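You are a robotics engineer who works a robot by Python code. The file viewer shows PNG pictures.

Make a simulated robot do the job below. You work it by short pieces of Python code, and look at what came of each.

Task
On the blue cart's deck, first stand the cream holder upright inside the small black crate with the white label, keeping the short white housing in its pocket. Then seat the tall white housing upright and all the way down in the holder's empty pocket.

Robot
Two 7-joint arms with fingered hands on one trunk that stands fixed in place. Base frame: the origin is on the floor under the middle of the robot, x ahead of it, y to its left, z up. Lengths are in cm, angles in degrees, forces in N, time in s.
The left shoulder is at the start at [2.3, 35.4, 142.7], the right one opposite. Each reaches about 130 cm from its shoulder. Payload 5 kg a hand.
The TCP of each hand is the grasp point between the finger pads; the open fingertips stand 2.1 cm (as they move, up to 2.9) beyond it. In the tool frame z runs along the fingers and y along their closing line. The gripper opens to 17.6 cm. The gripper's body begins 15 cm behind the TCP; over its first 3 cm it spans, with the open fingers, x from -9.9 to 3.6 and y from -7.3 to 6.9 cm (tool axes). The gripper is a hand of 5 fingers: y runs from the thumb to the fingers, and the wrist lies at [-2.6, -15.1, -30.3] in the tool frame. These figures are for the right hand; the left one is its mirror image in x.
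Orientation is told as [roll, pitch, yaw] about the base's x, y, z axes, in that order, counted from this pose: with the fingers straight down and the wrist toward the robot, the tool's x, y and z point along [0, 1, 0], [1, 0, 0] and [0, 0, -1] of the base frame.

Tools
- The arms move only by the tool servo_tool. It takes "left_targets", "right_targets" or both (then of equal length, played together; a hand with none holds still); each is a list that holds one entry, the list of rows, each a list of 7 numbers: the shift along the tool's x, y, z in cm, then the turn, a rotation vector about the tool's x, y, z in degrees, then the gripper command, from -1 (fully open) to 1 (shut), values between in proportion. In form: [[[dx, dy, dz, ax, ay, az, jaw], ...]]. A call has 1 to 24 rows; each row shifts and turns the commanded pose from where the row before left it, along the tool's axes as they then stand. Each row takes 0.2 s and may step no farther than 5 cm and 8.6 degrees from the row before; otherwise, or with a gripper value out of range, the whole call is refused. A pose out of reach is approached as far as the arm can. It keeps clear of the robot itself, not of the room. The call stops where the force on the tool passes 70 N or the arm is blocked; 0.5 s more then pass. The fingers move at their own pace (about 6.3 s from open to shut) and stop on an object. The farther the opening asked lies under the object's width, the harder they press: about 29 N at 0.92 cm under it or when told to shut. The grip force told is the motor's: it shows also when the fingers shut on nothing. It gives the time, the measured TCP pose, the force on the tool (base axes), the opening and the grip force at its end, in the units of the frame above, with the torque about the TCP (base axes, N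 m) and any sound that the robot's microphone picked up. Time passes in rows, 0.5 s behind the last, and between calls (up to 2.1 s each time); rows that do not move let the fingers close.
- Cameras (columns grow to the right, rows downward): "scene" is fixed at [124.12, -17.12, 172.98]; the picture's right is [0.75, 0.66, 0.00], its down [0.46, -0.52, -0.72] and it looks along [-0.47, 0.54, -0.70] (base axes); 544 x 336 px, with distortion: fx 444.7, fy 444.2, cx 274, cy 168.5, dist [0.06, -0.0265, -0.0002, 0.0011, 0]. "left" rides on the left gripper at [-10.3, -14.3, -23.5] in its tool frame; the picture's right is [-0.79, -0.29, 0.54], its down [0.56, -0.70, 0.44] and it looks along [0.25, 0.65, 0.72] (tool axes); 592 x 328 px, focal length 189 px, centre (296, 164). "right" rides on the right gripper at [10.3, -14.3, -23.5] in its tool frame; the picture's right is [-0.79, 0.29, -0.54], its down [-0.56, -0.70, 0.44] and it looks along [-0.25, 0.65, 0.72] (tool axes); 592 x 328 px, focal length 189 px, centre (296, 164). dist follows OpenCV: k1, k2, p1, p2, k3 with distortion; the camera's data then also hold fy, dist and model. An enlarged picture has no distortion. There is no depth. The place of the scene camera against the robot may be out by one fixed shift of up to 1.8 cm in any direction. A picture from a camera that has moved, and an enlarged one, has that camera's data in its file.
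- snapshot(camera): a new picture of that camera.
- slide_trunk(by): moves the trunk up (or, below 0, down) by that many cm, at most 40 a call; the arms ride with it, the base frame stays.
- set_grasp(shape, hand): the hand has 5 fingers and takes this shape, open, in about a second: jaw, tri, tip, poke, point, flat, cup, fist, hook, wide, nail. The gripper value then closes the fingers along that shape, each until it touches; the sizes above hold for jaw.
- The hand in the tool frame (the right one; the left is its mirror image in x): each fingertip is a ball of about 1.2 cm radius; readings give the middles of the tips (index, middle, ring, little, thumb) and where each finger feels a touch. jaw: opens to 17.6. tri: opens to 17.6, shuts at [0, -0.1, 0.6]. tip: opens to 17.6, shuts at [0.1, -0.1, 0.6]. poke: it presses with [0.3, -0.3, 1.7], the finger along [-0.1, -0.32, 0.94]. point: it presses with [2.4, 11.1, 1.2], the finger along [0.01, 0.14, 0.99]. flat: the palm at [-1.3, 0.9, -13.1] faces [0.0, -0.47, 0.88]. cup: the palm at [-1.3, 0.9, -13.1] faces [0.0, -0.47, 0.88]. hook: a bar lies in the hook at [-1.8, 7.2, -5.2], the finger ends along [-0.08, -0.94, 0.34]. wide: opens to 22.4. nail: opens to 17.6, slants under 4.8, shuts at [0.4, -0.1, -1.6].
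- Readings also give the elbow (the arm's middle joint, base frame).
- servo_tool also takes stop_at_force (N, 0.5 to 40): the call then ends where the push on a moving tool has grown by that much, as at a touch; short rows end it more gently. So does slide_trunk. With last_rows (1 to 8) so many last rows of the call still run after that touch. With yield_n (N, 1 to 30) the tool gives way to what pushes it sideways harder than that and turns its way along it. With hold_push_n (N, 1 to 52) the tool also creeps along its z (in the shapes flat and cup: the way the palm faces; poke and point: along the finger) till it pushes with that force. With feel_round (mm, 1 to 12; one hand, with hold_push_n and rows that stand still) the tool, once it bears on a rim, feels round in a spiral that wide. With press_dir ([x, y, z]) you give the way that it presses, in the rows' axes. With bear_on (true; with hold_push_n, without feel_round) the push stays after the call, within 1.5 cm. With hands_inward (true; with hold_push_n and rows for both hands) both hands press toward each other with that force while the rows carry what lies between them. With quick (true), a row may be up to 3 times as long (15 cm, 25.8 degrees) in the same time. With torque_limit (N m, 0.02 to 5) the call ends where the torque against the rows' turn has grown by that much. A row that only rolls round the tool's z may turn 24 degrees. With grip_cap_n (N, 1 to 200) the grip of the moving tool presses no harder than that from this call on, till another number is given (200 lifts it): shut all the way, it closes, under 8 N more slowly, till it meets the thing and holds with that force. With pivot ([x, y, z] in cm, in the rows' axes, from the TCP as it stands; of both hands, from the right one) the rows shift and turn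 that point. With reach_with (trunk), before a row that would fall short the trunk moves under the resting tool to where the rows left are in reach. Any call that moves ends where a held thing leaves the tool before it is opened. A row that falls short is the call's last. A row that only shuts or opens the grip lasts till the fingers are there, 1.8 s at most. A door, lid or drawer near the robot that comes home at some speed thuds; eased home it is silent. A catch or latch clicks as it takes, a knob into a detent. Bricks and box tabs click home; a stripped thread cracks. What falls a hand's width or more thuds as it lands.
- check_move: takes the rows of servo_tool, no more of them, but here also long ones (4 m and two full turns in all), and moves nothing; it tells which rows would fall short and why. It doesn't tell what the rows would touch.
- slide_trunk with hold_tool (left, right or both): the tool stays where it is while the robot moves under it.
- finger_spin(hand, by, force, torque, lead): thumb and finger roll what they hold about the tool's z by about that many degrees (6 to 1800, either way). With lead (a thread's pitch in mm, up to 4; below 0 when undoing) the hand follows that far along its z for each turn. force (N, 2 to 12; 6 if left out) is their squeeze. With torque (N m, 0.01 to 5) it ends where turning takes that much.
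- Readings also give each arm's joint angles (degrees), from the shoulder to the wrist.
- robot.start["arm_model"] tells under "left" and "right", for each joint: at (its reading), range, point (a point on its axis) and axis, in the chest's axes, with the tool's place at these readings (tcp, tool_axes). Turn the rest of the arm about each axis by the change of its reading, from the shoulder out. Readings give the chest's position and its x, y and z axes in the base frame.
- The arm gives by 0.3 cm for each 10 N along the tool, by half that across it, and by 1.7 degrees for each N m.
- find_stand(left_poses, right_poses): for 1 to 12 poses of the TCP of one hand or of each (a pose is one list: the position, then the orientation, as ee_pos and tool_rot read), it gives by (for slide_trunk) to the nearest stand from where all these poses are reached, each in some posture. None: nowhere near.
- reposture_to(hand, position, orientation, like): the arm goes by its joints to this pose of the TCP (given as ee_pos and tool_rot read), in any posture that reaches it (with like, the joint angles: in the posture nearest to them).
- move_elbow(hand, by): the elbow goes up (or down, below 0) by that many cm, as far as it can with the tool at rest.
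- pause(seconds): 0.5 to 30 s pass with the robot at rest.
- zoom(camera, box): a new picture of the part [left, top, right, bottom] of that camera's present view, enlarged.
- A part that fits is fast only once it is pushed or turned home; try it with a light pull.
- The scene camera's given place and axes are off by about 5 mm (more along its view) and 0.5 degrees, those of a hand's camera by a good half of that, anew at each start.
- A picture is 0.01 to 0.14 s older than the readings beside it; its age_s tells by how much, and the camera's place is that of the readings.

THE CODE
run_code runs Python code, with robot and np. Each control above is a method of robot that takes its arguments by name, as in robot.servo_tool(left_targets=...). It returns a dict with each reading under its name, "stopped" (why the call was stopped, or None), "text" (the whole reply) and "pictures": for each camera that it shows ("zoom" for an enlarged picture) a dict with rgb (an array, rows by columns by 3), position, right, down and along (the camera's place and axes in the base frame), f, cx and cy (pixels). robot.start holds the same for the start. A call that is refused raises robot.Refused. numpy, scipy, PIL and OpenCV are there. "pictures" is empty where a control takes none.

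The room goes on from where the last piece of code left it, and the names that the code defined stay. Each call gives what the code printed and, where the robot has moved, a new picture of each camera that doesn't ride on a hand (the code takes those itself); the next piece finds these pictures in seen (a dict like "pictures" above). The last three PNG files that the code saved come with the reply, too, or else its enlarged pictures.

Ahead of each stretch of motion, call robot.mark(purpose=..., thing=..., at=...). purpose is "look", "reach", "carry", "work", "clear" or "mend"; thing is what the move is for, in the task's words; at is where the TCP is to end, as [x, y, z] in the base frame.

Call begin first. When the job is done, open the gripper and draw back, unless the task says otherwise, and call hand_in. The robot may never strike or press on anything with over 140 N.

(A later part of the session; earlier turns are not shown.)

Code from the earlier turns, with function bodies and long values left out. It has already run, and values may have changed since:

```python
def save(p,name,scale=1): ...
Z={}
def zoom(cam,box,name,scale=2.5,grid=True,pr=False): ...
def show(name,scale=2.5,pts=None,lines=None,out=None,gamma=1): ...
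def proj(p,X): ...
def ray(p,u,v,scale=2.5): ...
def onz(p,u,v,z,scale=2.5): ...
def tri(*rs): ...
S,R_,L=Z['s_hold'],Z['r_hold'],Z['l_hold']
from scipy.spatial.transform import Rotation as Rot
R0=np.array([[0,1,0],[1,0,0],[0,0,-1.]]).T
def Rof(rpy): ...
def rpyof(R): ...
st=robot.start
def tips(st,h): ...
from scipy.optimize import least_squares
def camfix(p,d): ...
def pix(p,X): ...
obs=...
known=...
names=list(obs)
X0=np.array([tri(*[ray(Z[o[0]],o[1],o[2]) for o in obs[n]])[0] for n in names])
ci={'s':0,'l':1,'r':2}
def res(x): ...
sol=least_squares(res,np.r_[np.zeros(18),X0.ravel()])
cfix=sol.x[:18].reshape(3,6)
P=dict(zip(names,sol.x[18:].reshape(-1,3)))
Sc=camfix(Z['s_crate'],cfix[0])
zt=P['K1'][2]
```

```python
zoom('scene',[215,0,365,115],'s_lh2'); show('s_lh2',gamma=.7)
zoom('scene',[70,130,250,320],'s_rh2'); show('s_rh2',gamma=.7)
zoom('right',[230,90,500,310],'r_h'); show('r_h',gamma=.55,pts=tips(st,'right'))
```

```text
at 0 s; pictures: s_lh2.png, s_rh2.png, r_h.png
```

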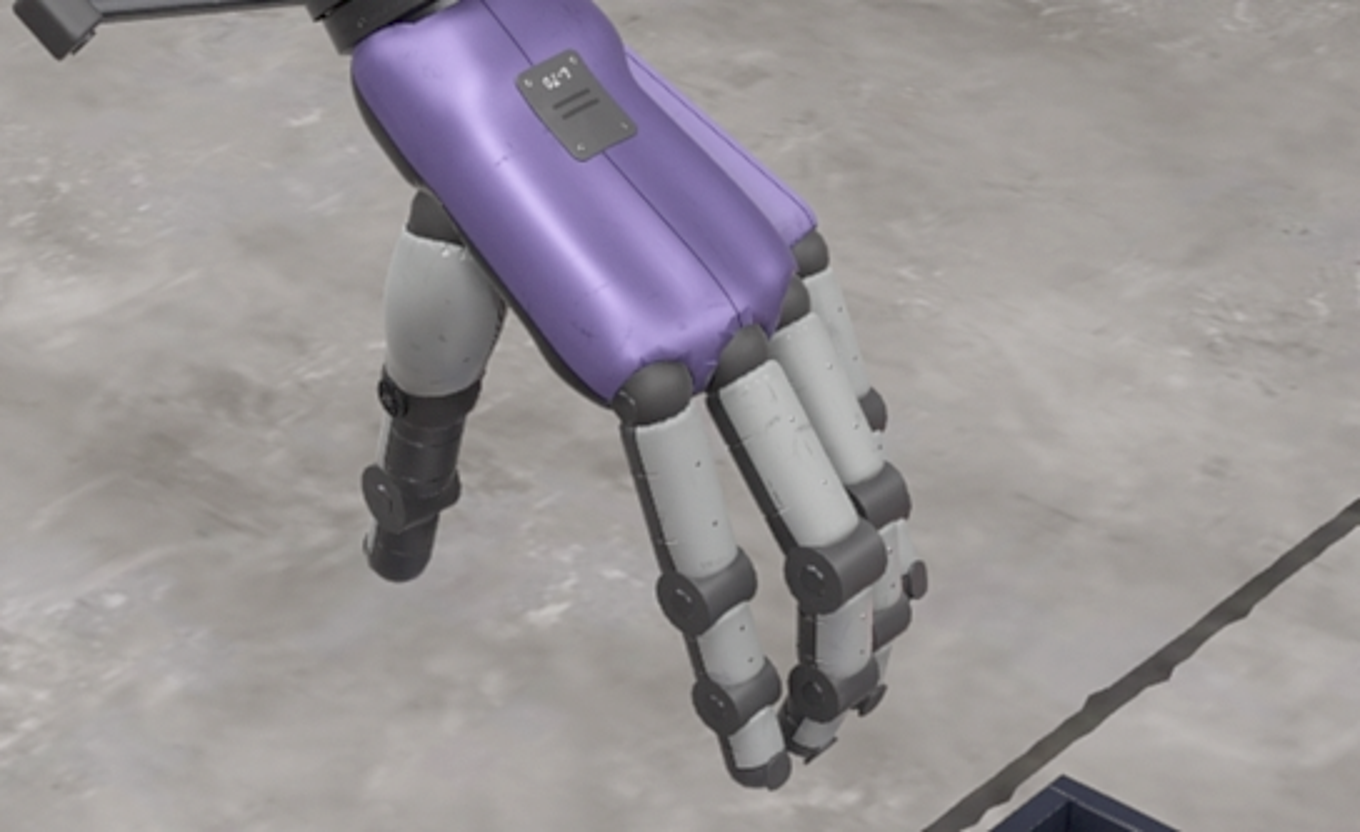

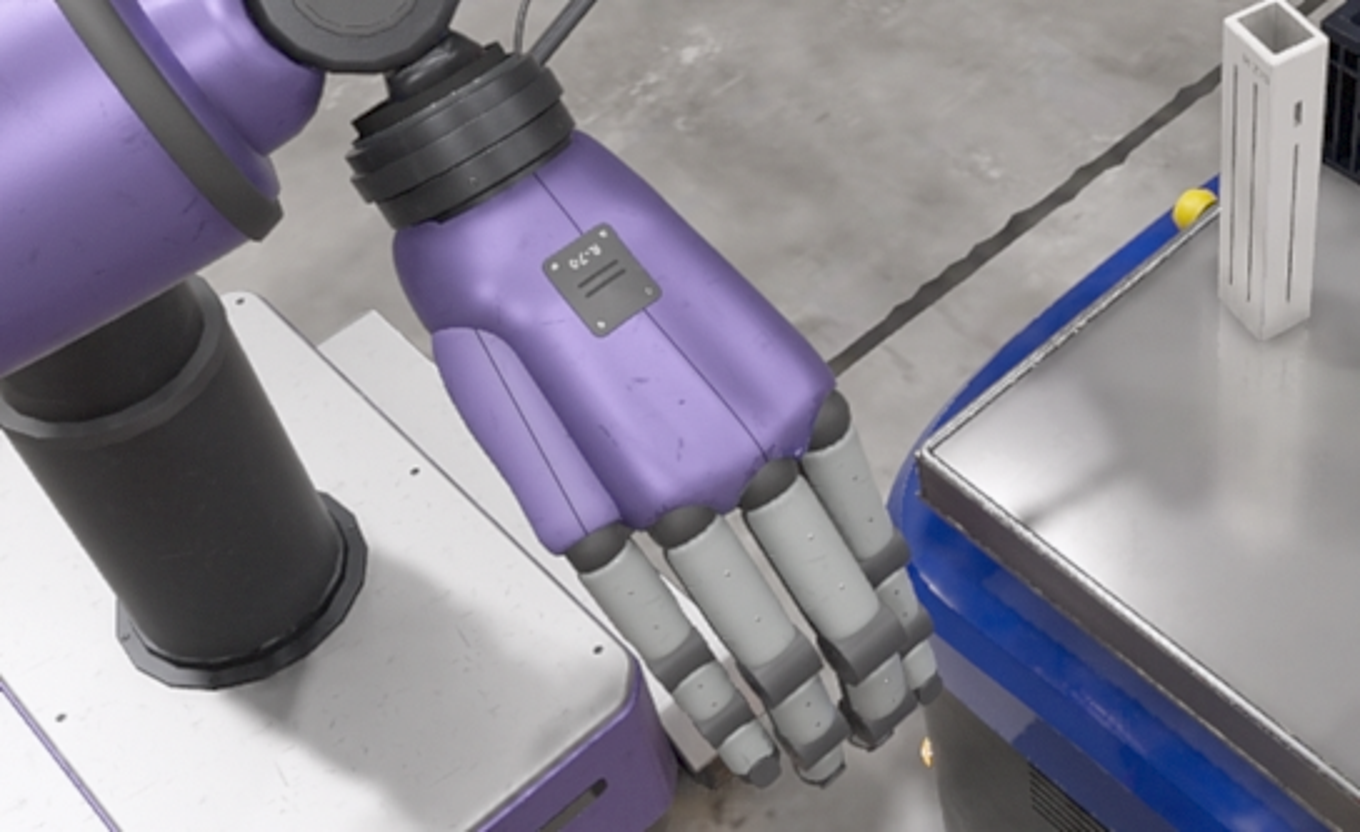

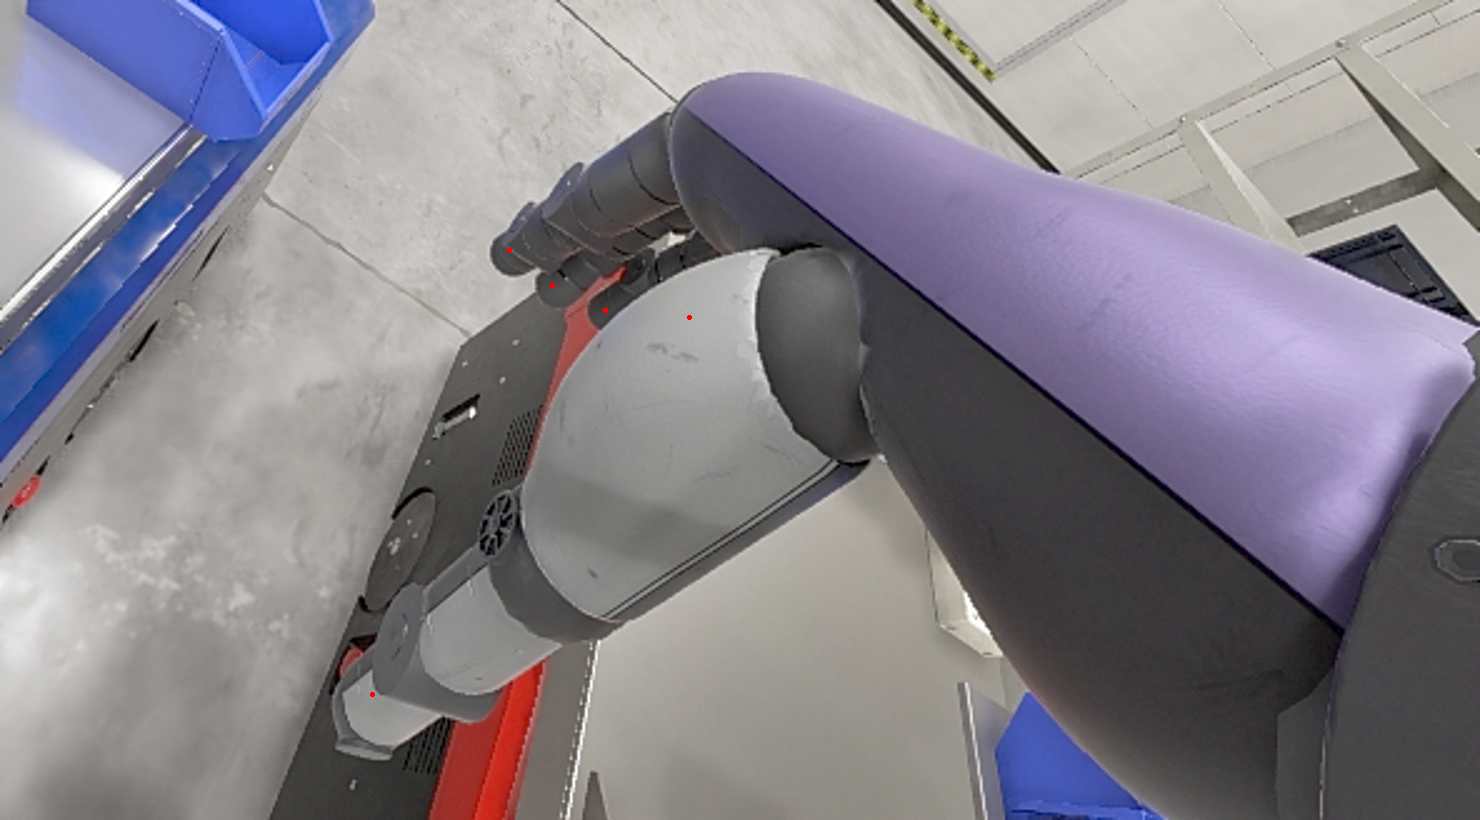

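```python
zoom('left',[190,100,330,195],'l_h'); show('l_h',gamma=.5,pts=tips(st,'left'))
zoom('left',[170,140,370,305],'l_h2'); show('l_h2',gamma=.6,pts=tips(st,'left'))
```

```text
at 0 s; pictures: l_h.png, l_h2.png
```

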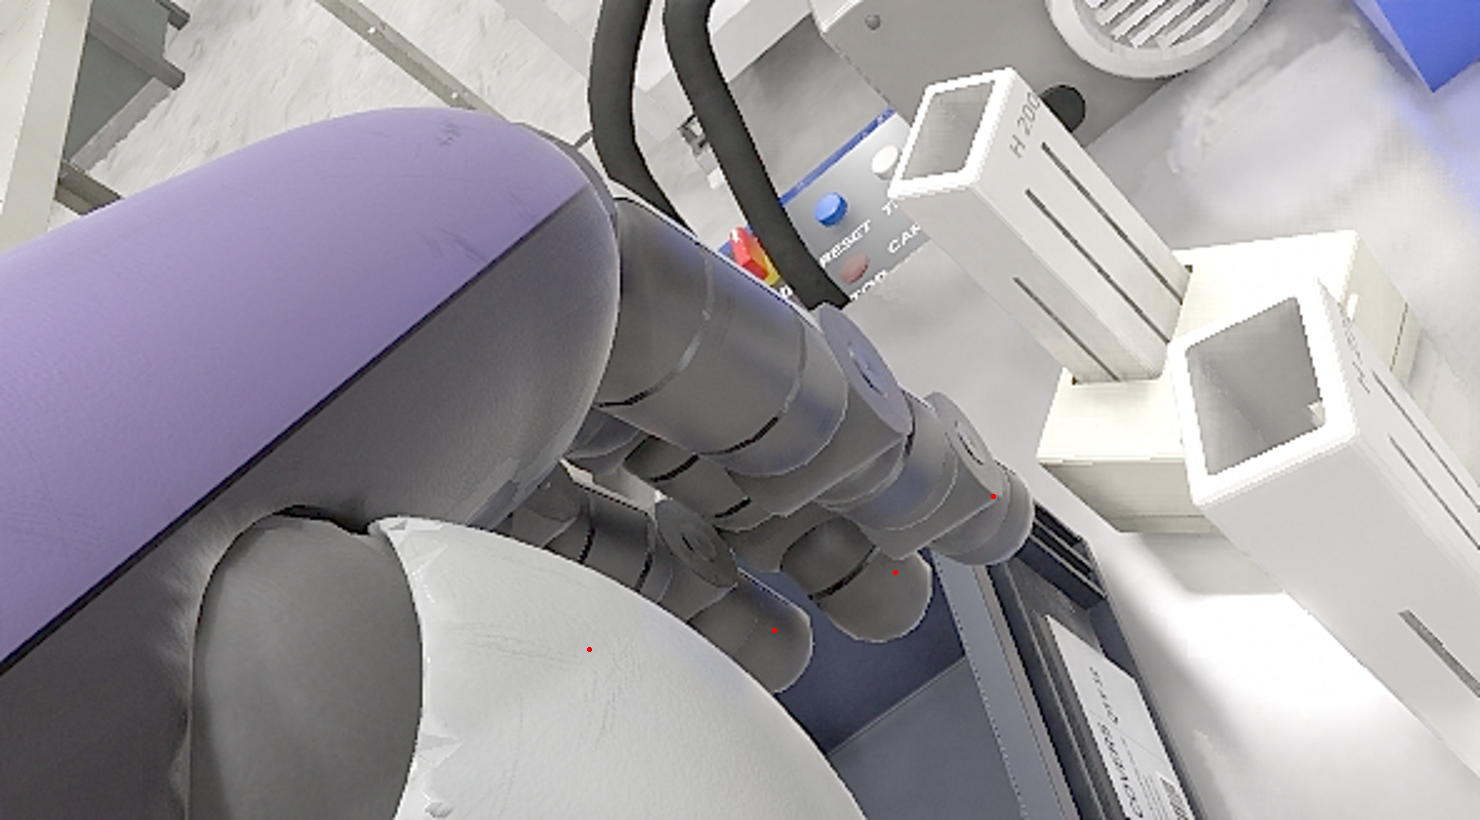

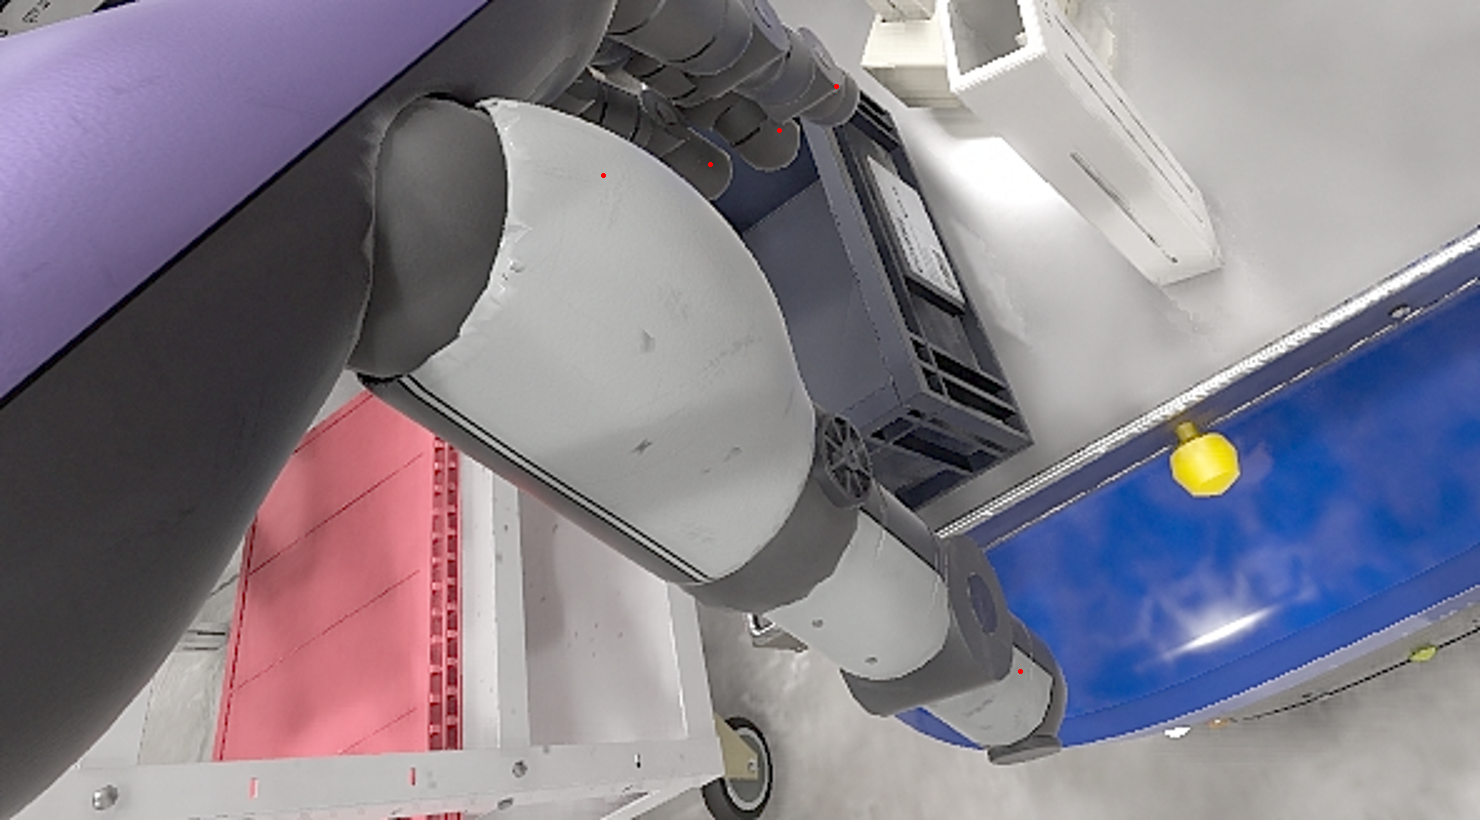

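```python
Rl=Rof(st['left_tool_rot']);pl=np.array(st['left_ee_pos']);Rr=Rof(st['right_tool_rot']);pr=np.array(st['right_ee_pos'])
def cz(k): return camfix(Z[k],cfix[ci[k[0]]])
def rayT(k,u,v,h='l'):
    o,d=ray(cz(k),u,v)
    if h=='l': return Rl.T@(o-pl),Rl.T@d
    m=np.array([-1,1,1]); return m*(Rr.T@(o-pr)),m*(Rr.T@d)
for n,a,b in [('iPIPcap',('s_lh',730,523),('l_h',868,368)),('iDIPcap',('s_lh',774,662),('l_h',968,440)),('tIPcap',('s_lh',322,383),('l_h2',983,603)),('tMCPcap',('s_lh',337,245),('l_h2',846,458)),
 ('tIP',('s_lh',366,375),('l_h2',922,630)),('tMCP',('s_lh',393,232),('l_h2',770,510)),('tmeta',('s_lh2',443,300),('l_h2',615,340)),('tCMC',('s_lh2',445,212),('l_h2',440,235)),
 ('iMCP',('s_lh2',655,388),('s_rh2',820,415,'r')),('mMCP',('s_lh2',735,352),('s_rh2',765,480,'r')),('rMCP',('s_lh2',775,303),('s_rh2',680,525,'r')),('lMCP',('s_lh2',796,252),('s_rh2',593,540,'r')),
 ('iPIP',('s_lh2',708,588),('s_rh2',872,560,'r')),('mPIP',('s_lh2',835,565),('s_rh2',858,640,'r')),('rPIP',('s_lh2',865,500),('s_rh2',780,665,'r')),('lPIP',('s_lh2',845,415),('s_rh2',672,655,'r')),
 ('iDIP',('s_lh2',738,695),('s_rh2',900,625,'r')),('mDIP',('s_lh2',835,683),('s_rh2',873,705,'r')),('rDIP',('s_lh2',870,622),('s_rh2',810,728,'r'))]:
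    print(n,*tri(rayT(*a),rayT(*b)))
```

```text
iPIPcap [-2.68  7.46 -6.38] [0.03, 0.03]
iDIPcap [-2.36  8.93 -2.24] [0.04, 0.04]
tIPcap [-1.6  -9.25 -3.35] [0.06, 0.06]
tMCPcap [-2.49 -7.49 -9.07] [0.03, 0.03]
tIP [ 0.16 -9.07 -2.91] [0.12, 0.12]
tMCP [-0.32 -7.36 -8.57] [0.02, 0.02]
tmeta [ -1.3   -5.65 -13.34] [0.01, 0.01]
tCMC [ -1.53  -5.27 -17.01] [0.14, 0.14]
iMCP [ -2.02   5.26 -14.33] [0.19, 0.19]
mMCP [  1.7    6.02 -14.35] [0.08, 0.08]
rMCP [  5.39   5.01 -14.3 ] [0.03, 0.03]
lMCP [  8.36   3.47 -14.73] [0.14, 0.14]
iPIP [-1.54  7.7  -6.58] [0.07, 0.07]
mPIP [ 1.9  10.85 -7.33] [0.19, 0.19]
rPIP [ 5.13  9.71 -8.1 ] [0.18, 0.18]
lPIP [ 8.06  6.46 -9.06] [0.11, 0.11]
iDIP [-1.48  9.11 -2.51] [0.25, 0.25]
mDIP [ 1.97 11.07 -2.14] [0.27, 0.27]
rDIP [ 4.87 10.41 -3.15] [0.31, 0.31]
at 0 s; pictures: none, as the robot has not moved
```

```python
DECK=64.45; HTOP=71.95
hyaw=np.degrees(np.arctan2(*(P['P2']-P['P1']+P['P3']-P['P4']+P['B']-P['A']+P['C']-P['D'])[[1,0]]))
hyaw2=np.degrees(np.arctan2(*(P['P4']-P['P1']+P['P3']-P['P2']+P['C']-P['B']+P['D']-P['A'])[[1,0]]))-90
hc=(P['A']+P['B']+P['C']+P['D'])/4; hc[2]=HTOP
print(hyaw,hyaw2,hc)
hyaw=(hyaw+hyaw2)/2
def Rz(a): return Rot.from_euler('z',a,degrees=True).as_matrix()
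for n in ['A','B','C','D','P1','P2','P3','P4','Q1','Q2','T1','T2','T3','T4']: print(n,Rz(hyaw).T@(P[n]-hc))
# sphere model of the left hand in the tool frame
def seg(a,b,r0,r1,n=8): return [np.r_[np.array(a)+(np.array(b)-np.array(a))*t,r0+(r1-r0)*t] for t in np.linspace(0,1,n)]
def finger(m,t,Ls,sg=1):
    m=np.array(m,float);t=np.array(t,float)
    def fk(q):
        a=q[0]-sg*np.array([0,q[1],1.5*q[1]]); return np.cumsum(np.c_[np.sin(a),np.cos(a)]*np.array(Ls)[:,None],0)+m[1:]
    q=least_squares(lambda q:fk(q)[-1]-t[1:],[sg*.5,.6],bounds=([-3,0],[3,2])).x
    J=fk(q); f=np.cumsum(Ls)/sum(Ls)
    return [m]+[np.r_[m[0]+(t[0]-m[0])*f[i],J[i]] for i in range(3)]
def hand(w):
    y=w/2+1.2; H={}
    for n,m,t,Ls in [('index',(-1.3,4.5,-13.3),(-1.05,y,.65),(7.5,4.4,3)),('middle',(1.9,5.6,-13.3),(1.9,y,.7),(7.9,5.2,3)),('ring',(5,4.7,-13.6),(4.8,y+.1,0),(7.4,5,3)),('little',(8,3.2,-14.2),(7.45,1.7+8.1*w/17.6,-2.1-1.1*w/17.6),(6.2,3.8,2.9))]:
        J=finger(m,t,Ls); H[n]=np.array(seg(J[0],J[1],1.6,1.5)+seg(J[1],J[2],1.5,1.35)+seg(J[2],J[3],1.35,1.2))
    J=finger((-1.3,-5.2,-17),(0,-y-.1,.5),(8.6,5.9,3.5),-1); H['thumb']=np.array(seg(J[0],(J[0]+J[1])/2,2,2.7)+seg((J[0]+J[1])/2,J[1],2.7,2.1)+seg(J[1],J[2],2,1.7)+seg(J[2],J[3],1.7,1.3))
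    u=np.array([0,-.88,-.47])
    H['palm']=np.array(sum([seg(np.array(m)+u*1.5,np.array(m)+u*l,2.1,2.2,12) for m,l in [((-1,4.5,-13.6),13),((1.9,5,-13.4),14),((5,4.5,-13.6),13),((7.9,3.2,-14.3),10)]],[]))
    H['cam']=np.array(seg((-10.3,-14.3,-23.5),(-10.8,-15.6,-24.9),1.8,1.8,3)+seg((-10.5,-15,-24.2),(0,-10.5,-24.5),.8,.8,12))
    H['wrist']=np.array(seg((2.6,-9.5,-23),(2.6,-15.1,-30.3),5,5,4))
    return H
def boxd(X,c,half,yaw):
    q=np.abs((X-c)@Rz(yaw))-half
    return np.linalg.norm(np.maximum(q,0),axis=1)+np.minimum(q.max(1),0)
tc=np.mean([P[k] for k in('u1','u2','u3','u4')],0); tyaw=-14
H=hand(4.3)
for r in (15,18,20,22,25):
  for p_ in (5,10,15):
    Rg=Rof([r,p_,0])
    th=Rg@np.array([0,-3.45,.5]); g=np.array([3.2,-2.6-th[1],-1.6-th[2]])
    W={k:np.c_[v[:,:3]@Rg.T+g,v[:,3]] for k,v in H.items()}
    A_=np.vstack(list(W.values()))
    dh=(boxd(A_[:,:3],[1.91,3.36,3.8],[2.75,2.2,10],0)-A_[:,3]).min()
    def ext(V):
        dz=np.maximum(V[:,2]-6.7,0); ok=dz<V[:,3]
        return (V[ok,1]-np.sqrt(V[ok,3]**2-dz[ok]**2)).min()
    Aw=A_[:,:3]@Rz(hyaw).T+hc
    dt=(boxd(Aw,tc-[0,0,13.5],[2.75,2.2,13.5],tyaw)-A_[:,3]).min()
    Aw=A_[:,:3]+[67.2,83,72.4]
    dt2=(boxd(Aw,tc-[0,0,13.5],[2.75,2.2,13.5],tyaw)-A_[:,3]).min()
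    print(r,p_,g,'short %.1f width i %.1f t %.1f tall %.1f %.1f'%(dh,6.6-ext(W['index']),6.6-ext(W['thumb']),dt,dt2),[W[k][-1,:3].round(1).tolist() for k in('index','middle','ring')])
g=np.array([3.2,-2.75,-1.8])
print(robot.find_stand(left_poses=[list(hc+Rz(hyaw)@g)+[20,10,hyaw],list(hc+Rz(hyaw)@g+[0,0,18])+[20,10,hyaw],list(np.array([67.2,83,72.4])+g)+[20,10,0],[65.7,58.1,88,0,0,-14],[65.7,58.1,106,0,0,-14],[65.3,79.6,89,0,0,0]])['text'])
```

```text
-39.69184828041521 -39.94198613492657 [87.97 62.21 71.95]
A [-5.37 -6.56 -0.36]
B [ 5.36 -6.64 -0.2 ]
C [ 5.34  6.7  -0.08]
D [-5.33  6.5  -0.04]
P1 [-4.87 -5.76 -0.07]
P2 [ 1.04 -5.78 -0.  ]
P3 [ 1.08 -0.96  0.06]
P4 [-4.86 -0.94 -0.02]
Q1 [-1.56  1.04 -0.02]
Q2 [4.34 1.03 0.02]
T1 [-1.39  1.31 13.62]
T2 [ 4.04  1.18 13.76]
T3 [ 4.12  5.64 13.77]
T4 [-1.32  5.58 13.79]
15 5 [ 3.2  -2.73 -1.42] short -0.2 width i 14.4 t 14.3 tall -0.0 4.9 [[6.5, -3.6, -2.6], [6.5, -0.7, -1.9], [6.7, 1.9, -0.5]]
15 10 [ 3.2  -2.73 -1.72] short 0.2 width i 14.7 t 14.3 tall 1.8 3.5 [[6.3, -3.6, -3.2], [6.5, -0.7, -2.5], [6.8, 1.9, -1.1]]
15 15 [ 3.2  -2.73 -2.03] short 0.8 width i 15.0 t 14.2 tall 3.9 2.5 [[6.2, -3.6, -3.8], [6.4, -0.7, -3.1], [6.9, 1.9, -1.7]]
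18 5 [ 3.2  -2.75 -1.43] short 0.3 width i 15.1 t 14.9 tall 0.5 4.5 [[6.5, -3.6, -2.7], [6.5, -0.7, -1.8], [6.8, 1.8, -0.3]]
18 10 [ 3.2  -2.75 -1.73] short 0.7 width i 15.4 t 14.8 tall 1.9 2.8 [[6.3, -3.6, -3.2], [6.5, -0.7, -2.4], [6.9, 1.8, -0.9]]
18 15 [ 3.2  -2.75 -2.03] short 1.1 width i 15.7 t 14.8 tall 3.7 1.5 [[6.2, -3.6, -3.8], [6.4, -0.7, -3.0], [6.9, 1.8, -1.5]]
20 5 [ 3.2  -2.77 -1.43] short 0.7 width i 15.5 t 15.3 tall 1.0 4.3 [[6.5, -3.5, -2.7], [6.5, -0.7, -1.7], [6.8, 1.7, -0.1]]
20 10 [ 3.2  -2.77 -1.74] short 1.0 width i 15.8 t 15.3 tall 2.2 2.6 [[6.3, -3.5, -3.3], [6.5, -0.7, -2.3], [6.9, 1.7, -0.7]]
20 15 [ 3.2  -2.77 -2.04] short 1.1 width i 16.2 t 15.2 tall 3.7 1.0 [[6.2, -3.5, -3.8], [6.4, -0.7, -2.9], [7.0, 1.7, -1.3]]
22 5 [ 3.2  -2.79 -1.44] short 0.9 width i 15.9 t 15.7 tall 1.5 4.2 [[6.5, -3.5, -2.7], [6.5, -0.8, -1.7], [6.8, 1.7, 0.1]]
22 10 [ 3.2  -2.79 -1.74] short 1.0 width i 16.3 t 15.7 tall 2.6 2.5 [[6.3, -3.5, -3.3], [6.5, -0.8, -2.3], [6.9, 1.7, -0.6]]
22 15 [ 3.2  -2.79 -2.05] short 1.1 width i 16.7 t 15.6 tall 3.9 0.8 [[6.2, -3.5, -3.9], [6.5, -0.8, -2.9], [7.0, 1.7, -1.2]]
25 5 [ 3.2  -2.81 -1.45] short 1.0 width i 16.5 t 16.4 tall 1.9 4.0 [[6.4, -3.5, -2.8], [6.6, -0.8, -1.6], [6.8, 1.5, 0.3]]
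25 10 [ 3.2  -2.81 -1.75] short 1.1 width i 16.9 t 16.4 tall 3.2 2.5 [[6.3, -3.5, -3.4], [6.5, -0.8, -2.2], [6.9, 1.5, -0.4]]
25 15 [ 3.2  -2.81 -2.06] short 1.2 width i 17.3 t 16.3 tall 4.4 0.8 [[6.2, -3.5, -3.9], [6.5, -0.8, -2.8], [7.1, 1.5, -1.0]]
by: -20.0
at 0 s; pictures: scene
```

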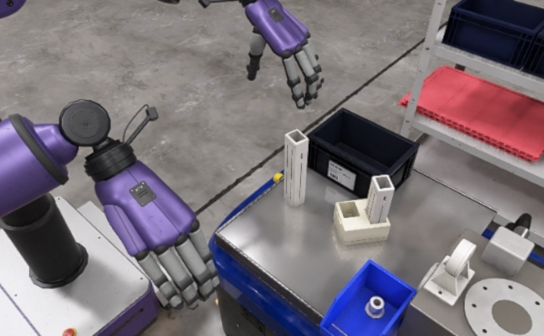

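```python
AM=st['arm_model']['left']
def fk(q,chest=None,axes=None):
    chest=np.array(st['chest position']) if chest is None else np.array(chest)
    Ac=np.array(st['chest axes'] if axes is None else axes).T
    T=np.eye(4); pts=[]
    for i in range(7):
        p=np.array(AM['point'][i]);a=np.array(AM['axis'][i]);a=a/np.linalg.norm(a)
        pts.append(T[:3,:3]@p+T[:3,3])
        Rm=Rot.from_rotvec(a*np.radians(q[i]-AM['at'][i])).as_matrix()
        M=np.eye(4);M[:3,:3]=Rm;M[:3,3]=p-Rm@p; T=T@M
    tcp=T[:3,:3]@np.array(AM['tcp'])+T[:3,3]; Rt=T[:3,:3]@np.array(AM['tool_axes']).T
    return chest+Ac@tcp,Ac@Rt,np.array(pts)@Ac.T+chest
print(fk(AM['at']))
lo,hi=np.array(AM['range']).T
def ik(p,Rm,q0,chest=None,axes=None):
    def f(q):
        a,b,_=fk(q,chest,axes); return np.r_[a-p,30*Rot.from_matrix(b@Rm.T).as_rotvec(),0.003*(q-q0)]
    s=least_squares(f,np.clip(q0,lo+1,hi-1),bounds=(lo,hi)); return s.x,np.linalg.norm(s.fun[:6])
g=np.array([3.2,-2.75,-1.8])
poses=[list(hc+Rz(hyaw)@g+[0,0,18])+[17,10,hyaw],list(hc+Rz(hyaw)@g)+[17,10,hyaw],list(np.array([67.2,83,72.4+17])+g)+[17,10,0],list(np.array([67.2,83,72.4])+g)+[17,10,0],[65.7,58.1,88,0,0,-14],[65.7,58.1,106,0,0,-14],[65.3,79.6,89,0,0,0]]
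for ps in poses: print(np.array(ps),robot.find_stand(left_poses=[ps])['text'])
for dz in (0,-10,-15,-20):
    q=np.array(AM['at']); ch=np.array(st['chest position'])+[0,0,dz]
    for ps in poses:
        q,e=ik(np.array(ps[:3]),Rof(ps[3:]),q,ch); J=fk(q,ch)[2]
        print(dz,q.round(0),round(e,2),J[3],J[5])
```

```text
(array([50.97, 64.75, 98.68]), array([[-0.  ,  1.  ,  0.01],
       [ 1.  ,  0.  ,  0.  ],
       [ 0.  ,  0.01, -1.  ]]), array([[  2.39,  26.81, 142.68],
       [  2.39,  35.38, 142.68],
       [ -1.32,  46.14, 132.94],
       [ -6.54,  72.55, 110.35],
       [  7.92,  72.81, 115.03],
       [ 35.53,  67.25, 128.77],
       [ 38.89,  67.27, 124.41]]))
[ 88.66  58.05  88.15  17.    10.   -39.82] by: -20.0
[ 88.66  58.05  70.15  17.    10.   -39.82] by: -30.0
[70.4  80.25 87.6  17.   10.    0.  ] by: 0.0
[70.4  80.25 70.6  17.   10.    0.  ] by: -10.0
[ 65.7  58.1  88.    0.    0.  -14. ] by: 0.0
[ 65.7  58.1 106.    0.    0.  -14. ] by: 0.0
[65.3 79.6 89.   0.   0.   0. ] by: 0.0
0 [ 38.  29. -12.  73.  37. -76. -45.] 0.0 [ 32.07  58.74 109.82] [ 77.16  59.39 120.03]
0 [ 35.  24. -13.  55.  37. -58. -53.] 0.0 [ 31.4   54.92 106.86] [ 77.16  59.39 102.03]
0 [ 18.  33.  12.  89.  21. -83. -20.] 0.0 [ 18.27  63.48 104.41] [ 60.72  73.91 119.48]
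0 [ 15.  29.  10.  75.  18. -65. -22.] 0.0 [ 16.67  59.92 101.44] [ 60.72  73.91 102.48]
0 [  6.  26.  16. 108.  39. -84. -17.] 0.0 [10.15 58.4  98.9 ] [ 51.71  64.29 118.27]
0 [  18.   33.   16.  116.   45. -101.   -8.] 0.0 [ 18.39  63.17 104.23] [ 51.71  64.29 136.27]
0 [  8.  33.  27.  94.  41. -80. -20.] 0.0 [ 11.02  64.21 102.67] [ 50.23  82.22 119.27]
-10 [ 43.  31. -12.  77.  39. -85. -42.] 0.0 [ 34.17  60.23 103.04] [ 77.16  59.39 120.03]
-10 [ 36.  27. -13.  67.  37. -68. -48.] 0.0 [31.13 57.55 98.2 ] [ 77.16  59.39 102.03]
-10 [ 23.  38.  11.  94.  25. -92. -17.] 0.0 [20.47 66.57 97.94] [ 60.72  73.91 119.48]
-10 [ 16.  33.  10.  84.  21. -75. -19.] 0.0 [16.69 63.04 93.47] [ 60.72  73.91 102.48]
-10 [ 12.  30.  16. 113.  42. -94. -12.] 0.0 [14.27 61.   91.34] [ 51.71  64.29 118.27]
-10 [  29.   36.   15.  116.   48. -110.   -4.] 0.0 [24.37 65.2  99.  ] [ 51.71  64.29 136.27]
-10 [ 13.  36.  29.  99.  42. -90. -17.] 0.0 [14.15 66.33 95.13] [ 50.23  82.22 119.27]
-15 [ 46.  31. -12.  79.  40. -89. -41.] 0.0 [35.52 60.7  99.98] [ 77.16  59.39 120.03]
-15 [ 37.  29. -13.  71.  38. -73. -46.] 0.0 [31.6  58.57 94.28] [ 77.17  59.39 102.03]
-15 [ 26.  40.  10.  95.  27. -96. -17.] 0.0 [21.97 67.85 94.99] [ 60.72  73.91 119.48]
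-15 [ 17.  35.  10.  88.  23. -80. -18.] 0.0 [17.29 64.46 89.75] [ 60.72  73.91 102.48]
-15 [ 16.  31.  17. 115.  43. -99. -10.] 0.0 [16.93 62.06 87.89] [ 51.71  64.29 118.27]
-15 [  35.   36.   14.  115.   50. -115.   -2.] 0.0 [27.6  65.71 96.84] [ 51.71  64.29 136.27]
-15 [ 17.  38.  29. 100.  42. -95. -16.] 0.0 [16.31 67.24 91.66] [ 50.23  82.22 119.27]
-20 [ 49.  32. -12.  79.  40. -93. -40.] 0.0 [37.02 60.99 97.16] [ 77.16  59.39 120.03]
-20 [ 39.  30. -12.  74.  38. -78. -44.] 0.0 [32.37 59.4  90.58] [ 77.17  59.39 102.03]
-20 [  30.   42.    9.   96.   28. -100.  -16.] 0.0 [23.68 68.96 92.26] [ 60.72  73.91 119.48]
-20 [ 19.  37.  10.  91.  24. -85. -17.] 0.0 [18.23 65.77 86.18] [ 60.72  73.91 102.48]
-20 [  21.   32.   16.  116.   45. -104.   -8.] 0.0 [19.92 62.94 84.73] [ 51.71  64.29 118.27]
-20 [  40.   42.    9.  114.   55. -115.    3.] 0.0 [28.62 69.04 96.5 ] [ 51.71  64.29 136.27]
-20 [ 19.  43.  27. 101.  46. -97. -12.] 0.0 [16.61 70.38 89.83] [ 50.23  82.22 119.27]
at 0 s; pictures: scene
```

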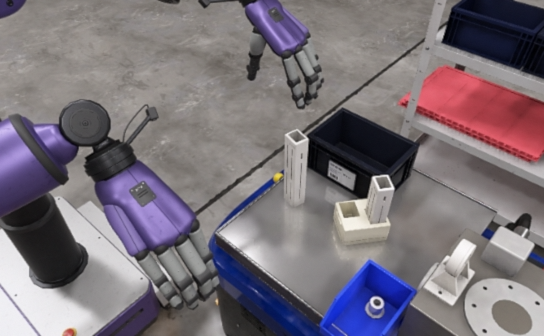

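```python
from scipy.spatial.transform import Slerp
from scipy.interpolate import PchipInterpolator
cur=dict(st)
def pose(s=None):
    s=s or cur; return np.array(s['left_ee_pos'],float),Rof(s['left_tool_rot'])
def jaw(w): return float(np.clip(1-2*w/17.6,-1,1))
def rows_from(p0,Rm0,seq):
    rows=[]
    for p,Rm,j in seq:
        rows.append([float(v) for v in np.r_[Rm0.T@(p-p0),np.degrees(Rot.from_matrix(Rm0.T@Rm).as_rotvec()),j]]); p0,Rm0=p,Rm
    return rows
def path(wps,n,ts=None,ease=True):
    # wps: list of (pos,R); first is the start
    Pp=np.array([w[0] for w in wps],float)
    if ts is None:
        d=np.r_[0,np.cumsum(np.linalg.norm(np.diff(Pp,axis=0),axis=1)+1e-6)]; ts=d/d[-1]
    f=PchipInterpolator(ts,Pp); sl=Slerp(ts,Rot.from_matrix([w[1] for w in wps]))
    t=np.arange(1,n+1)/n
    if ease: t=0.35*t+0.65*(3*t*t-2*t**3)
    t=np.clip(t,0,1)
    return [(f(x),sl(x).as_matrix()) for x in t]
def brief(r):
    print({k:v for k,v in r.items() if (k.startswith('left') or k in('stopped','time_s','chest position') or 'sound' in k)})
def go(seq,j,start=None,**kw):
    global cur
    p0,Rm0=start or pose()
    js=j if hasattr(j,'__len__') else [j]*len(seq)
    r=robot.servo_tool(left_targets=[rows_from(p0,Rm0,[(a,b,c) for (a,b),c in zip(seq,js)])],**kw)
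    cur=r; return r
p0,Rm0=pose()
print(robot.check_move(left_targets=[rows_from(p0,Rm0,[(np.array(ps[:3]),Rof(ps[3:]),0.) for ps in [poses[0],poses[1],poses[0],poses[2],poses[3],poses[2],poses[4],poses[5],poses[6]]])])['text'])
```

```text
every row is in reach
left fingertips at the last pose, as now bent (base frame): [[75.2, 78.5, 88.6], [75.2, 81.5, 88.5], [75.3, 84.4, 89.2], [75.0, 87.1, 92.4], [55.1, 79.7, 88.8]]
at 0 s; pictures: scene
```

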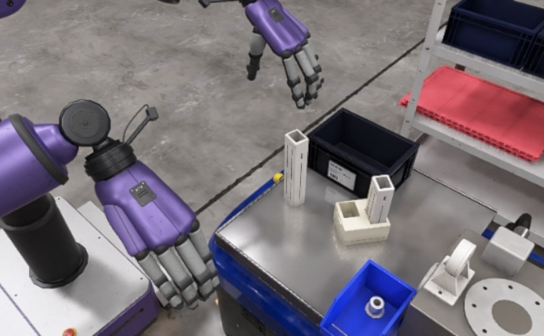

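```python
Rg=Rof([17,10,hyaw])
def H2W(v): return hc+Rz(hyaw)@np.array(v,float)
sc=np.mean([P[k] for k in('T1','T2','T3','T4')],0)
def clear(p,Rm,w,boxes):
    A_=np.vstack(list(hand(w).values())); X=A_[:,:3]@Rm.T+p
    return [round(float((boxd(X,*b)-A_[:,3]).min()),1) for b in boxes]
boxes=[(tc-[0,0,13.5],[2.75,2.2,13.5],tyaw),(sc-[0,0,10],[2.75,2.2,10],hyaw),(hc-[0,0,3.75],[5.35,6.6,3.75],hyaw)]
p0,Rm0=pose()
hov=H2W([3.2,-3.8,6.0])
seq=path([(p0,Rm0),([68,60,98.5],Rof([7,4,-18])),(H2W([1.2,-7.5,22]),Rof([15,9,-36])),(H2W([3.1,-5.8,13]),Rg),(hov,Rg)],24)
for i,(p,Rm) in enumerate(seq):
    w=max(6.8,17.6-2.6*.2*i); print(i,p,rpyof(Rm),round(w,1),clear(p,Rm,w,boxes))
rows=rows_from(p0,Rm0,[(a,b,jaw(6.8)) for a,b in seq]); print(np.linalg.norm(np.array(rows)[:,:3],axis=1).max())
print(robot.check_move(left_targets=[rows])['text'])
```

```text
0 [53.05 64.51 97.96] [ 0.6   0.26 -0.9 ] 17.6 [5.2, 26.1, 29.3]
1 [54.23 64.14 98.08] [ 1.13  0.48 -2.24] 17.1 [4.9, 25.2, 28.7]
2 [55.67 63.69 98.19] [ 1.79  0.77 -3.89] 16.6 [4.9, 24.1, 28.2]
3 [57.36 63.16 98.3 ] [ 2.54  1.13 -5.82] 16.0 [4.8, 22.9, 27.5]
4 [59.26 62.58 98.39] [ 3.37  1.57 -8.  ] 15.5 [4.8, 21.5, 26.8]
5 [61.35 61.95 98.45] [  4.27   2.09 -10.39] 15.0 [4.8, 20.0, 26.2]
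6 [63.59 61.28 98.49] [  5.22   2.69 -12.95] 14.5 [5.3, 18.3, 25.5]
7 [65.96 60.59 98.5 ] [  6.19   3.37 -15.66] 14.0 [6.4, 16.7, 24.9]
8 [68.43 59.88 98.5 ] [  7.23   4.1  -18.48] 13.4 [6.5, 15.3, 24.5]
9 [71.21 59.06 98.31] [  8.57   4.72 -21.32] 12.9 [5.8, 13.9, 24.2]
10 [74.23 58.15 97.85] [  9.9    5.42 -24.21] 12.4 [5.4, 12.7, 23.6]
11 [77.27 57.25 97.16] [ 11.21   6.2  -27.11] 11.9 [5.1, 11.7, 22.6]
12 [80.05 56.47 96.27] [ 12.48   7.04 -30.01] 11.4 [6.0, 10.6, 21.6]
13 [82.35 55.92 95.23] [ 13.7    7.94 -32.85] 10.8 [7.5, 9.6, 20.4]
14 [83.93 55.69 94.11] [ 14.85   8.87 -35.63] 10.3 [8.9, 8.7, 19.2]
15 [84.88 55.69 92.46] [ 15.49   9.23 -36.92] 9.8 [9.4, 7.4, 17.6]
16 [85.59 55.71 89.99] [ 16.02   9.49 -37.94] 9.3 [9.5, 5.7, 15.2]
17 [86.14 55.74 87.34] [ 16.52   9.75 -38.9 ] 8.8 [9.6, 4.3, 12.6]
18 [86.62 55.77 85.02] [ 16.98   9.99 -39.79] 8.2 [9.7, 4.0, 10.4]
19 [87.04 55.94 83.11] [ 17.    10.   -39.82] 7.7 [9.8, 3.8, 8.6]
20 [87.38 56.27 81.43] [ 17.    10.   -39.82] 7.2 [10.2, 3.4, 6.9]
21 [87.65 56.65 79.98] [ 17.    10.   -39.82] 6.8 [9.4, 3.0, 5.5]
22 [87.85 56.99 78.82] [ 17.    10.   -39.82] 6.8 [8.2, 2.9, 4.4]
23 [87.99 57.25 77.95] [ 17.    10.   -39.82] 6.8 [7.4, 2.8, 3.6]
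3.238519888839005
every row is in reach
left fingertips at the last pose, as now bent (base frame): [[94.8, 50.4, 75.5], [96.7, 52.6, 76.3], [98.7, 54.3, 77.8], [100.0, 55.3, 81.6], [80.3, 63.8, 79.5]]
at 0 s; pictures: scene
```

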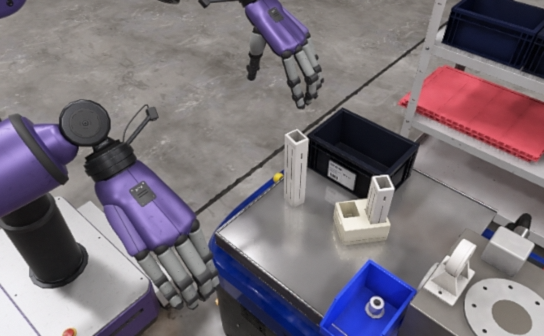

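```python
robot.mark(purpose='reach',thing='cream holder',at=[float(v) for v in H2W(g)])
r=go(seq,jaw(6.8)); brief(r)
zoom('scene',[250,90,430,270],'s_1')
p=robot.snapshot(camera='left')['pictures']['left']; Z['l_1']=p; show('l_1')
zoom('right',[0,0,160,110],'r_1')
```

```text
{'stopped': None, 'time_s': 6.0, 'left_ee_pos': [87.92, 57.32, 78.14], 'left_tool_rot': [17.2, 9.8, -39.7], 'left_wrist_force': [-0.7, 0.1, -0.9], 'left_wrist_torque': [-0.01, -0.03, -0.01], 'left_grip_width': 6.84, 'left_gripper_force': 0.1, 'left_shape': 'jaw', 'left_fingertips': [[-0.95, 4.64, 0.69], [1.92, 4.57, 0.71], [4.73, 4.82, -0.01], [7.41, 5.11, -2.16], [-0.05, -4.8, 0.5]], 'left_joint angles': [36.0, 36.5, -27.9, 71.2, 46.2, -61.4, -37.7], 'left_elbow': [28.7, 63.72, 110.98], "left joints allow a turn about the tool's z of": [50.0, -150.0], 'chest position': [2.43, -0.01, 142.65]}
at 6 s; pictures: scene, s_1.png, l_1.png, r_1.png
```

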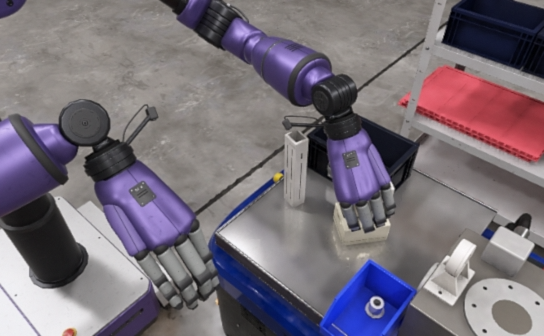

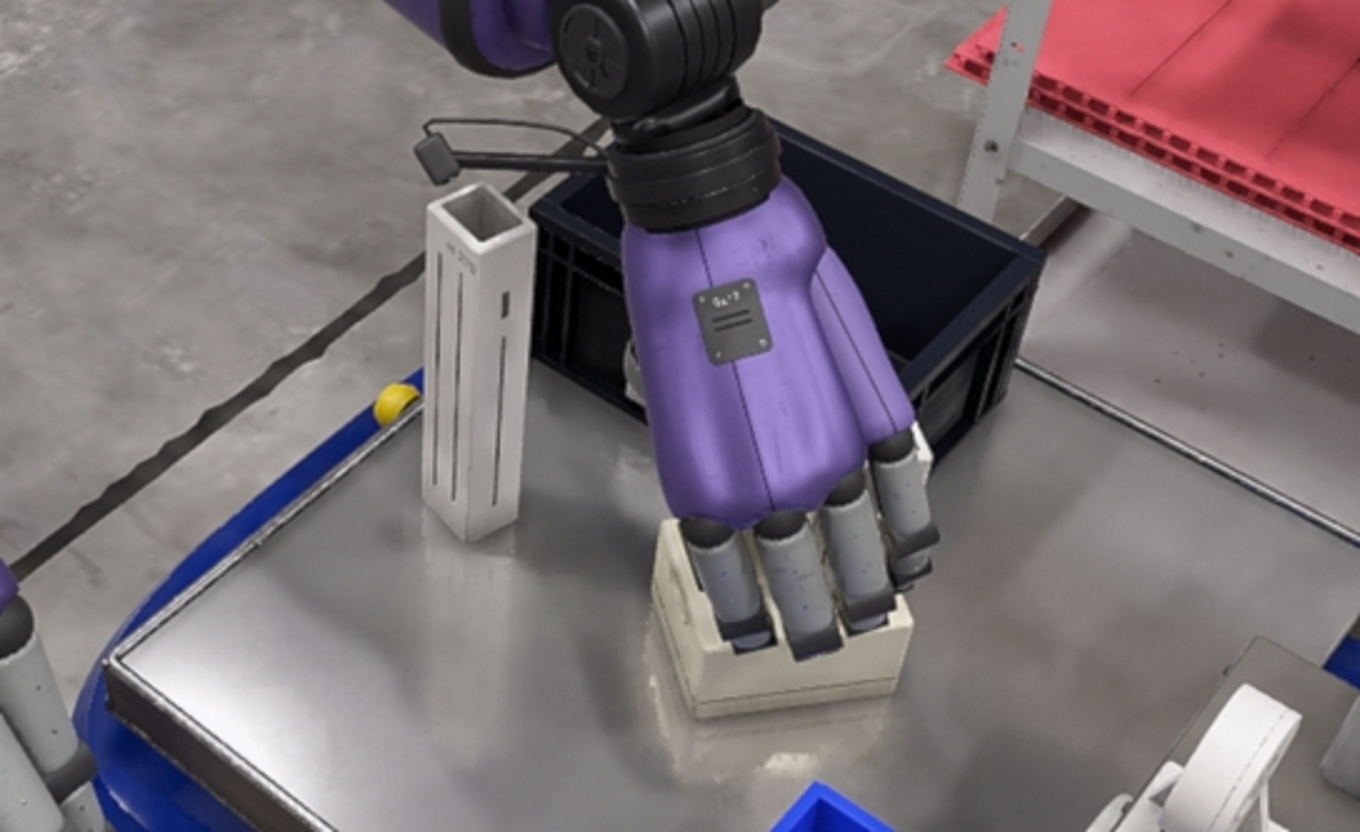

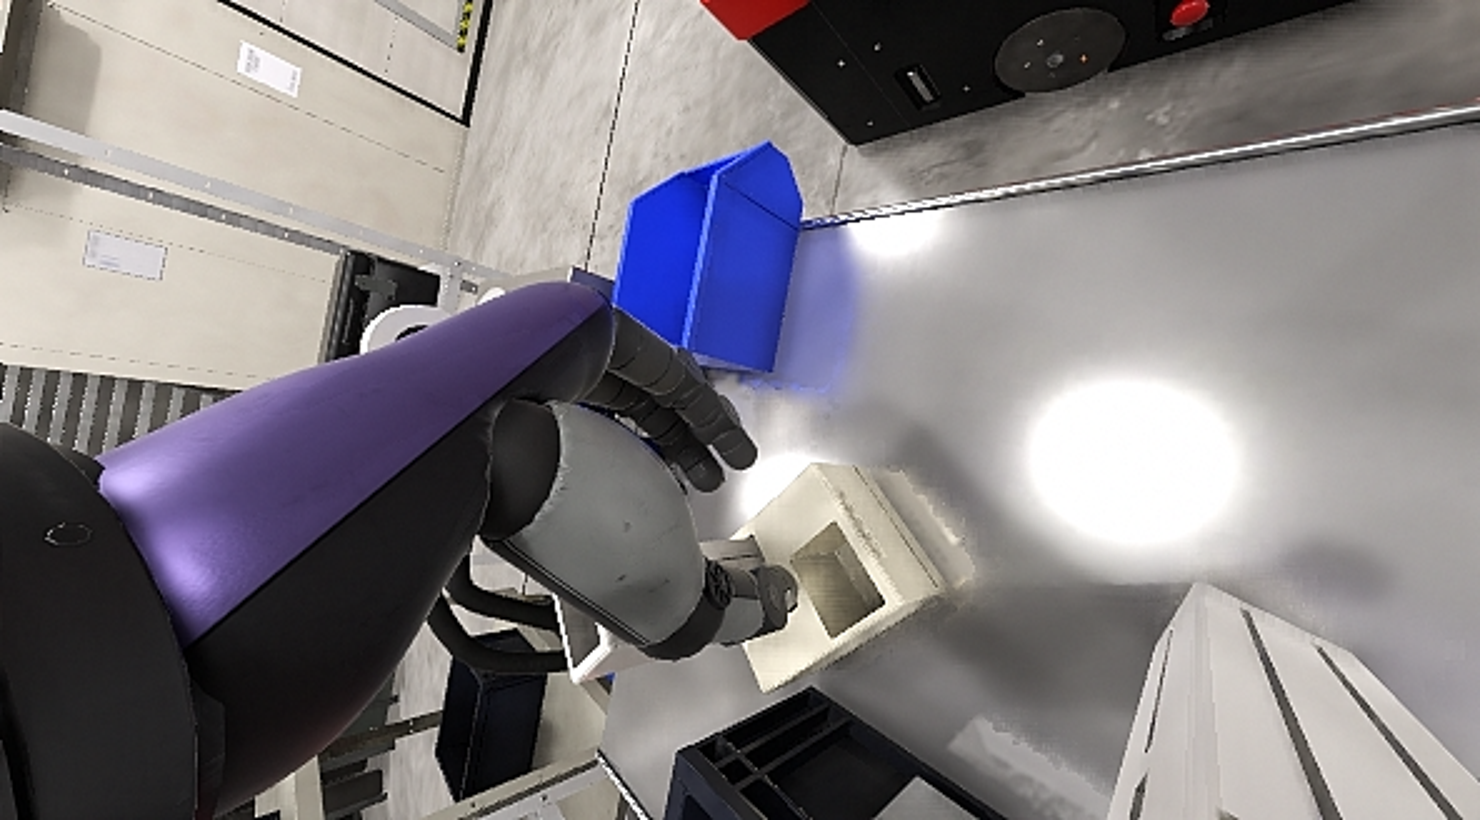

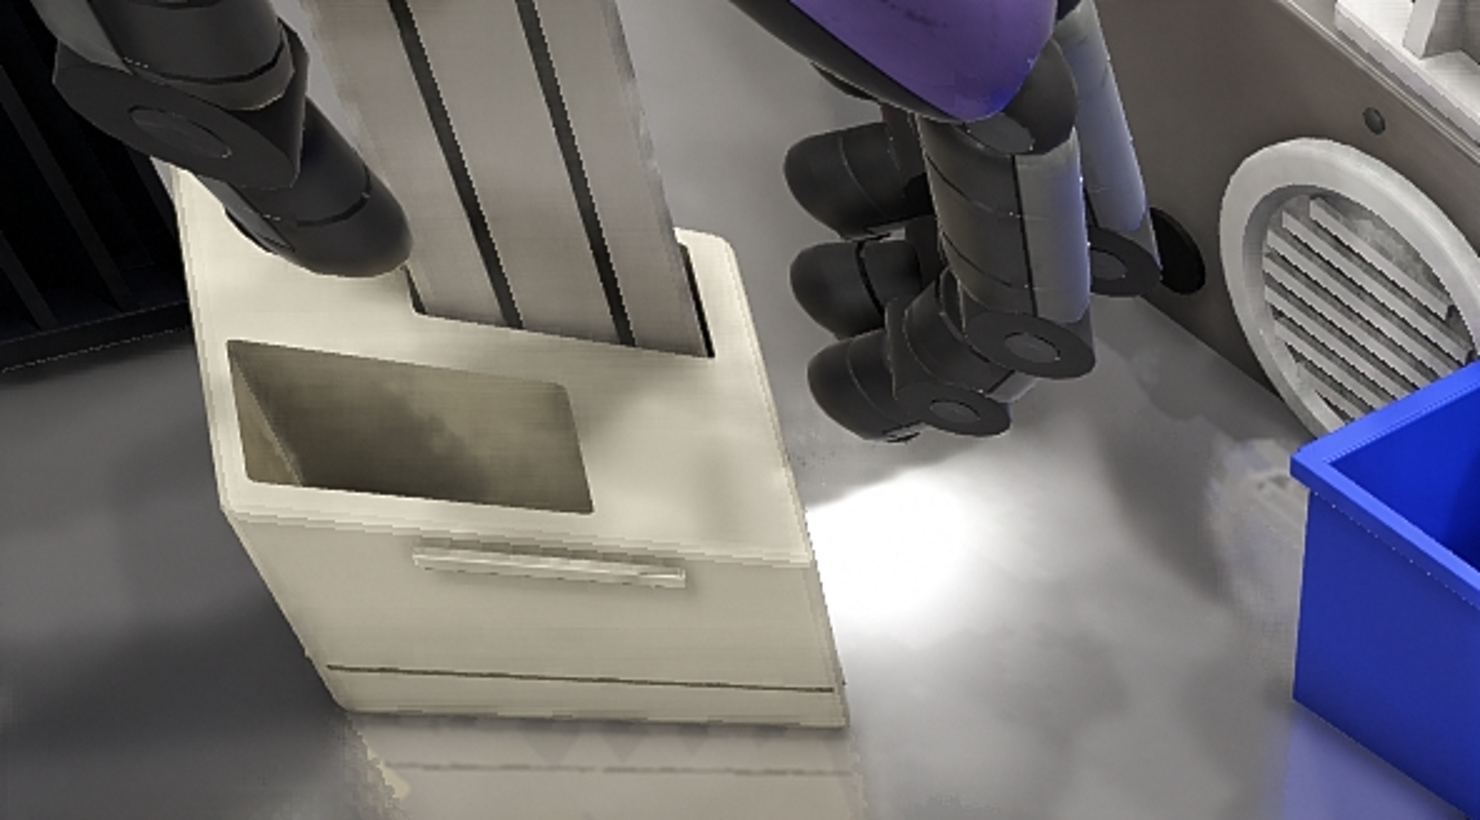

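```python
st1=dict(cur)
zoom('left',[260,175,390,285],'l_1z'); show('l_1z',gamma=1.0)
zoom('left',[235,120,335,210],'l_1f'); show('l_1f',gamma=.5,pts=tips(cur,'left'))
show('r_1',gamma=.5,pts=tips(cur,'left'))
```

```text
at 6 s; pictures: l_1z.png, l_1f.png, r_1.png
```

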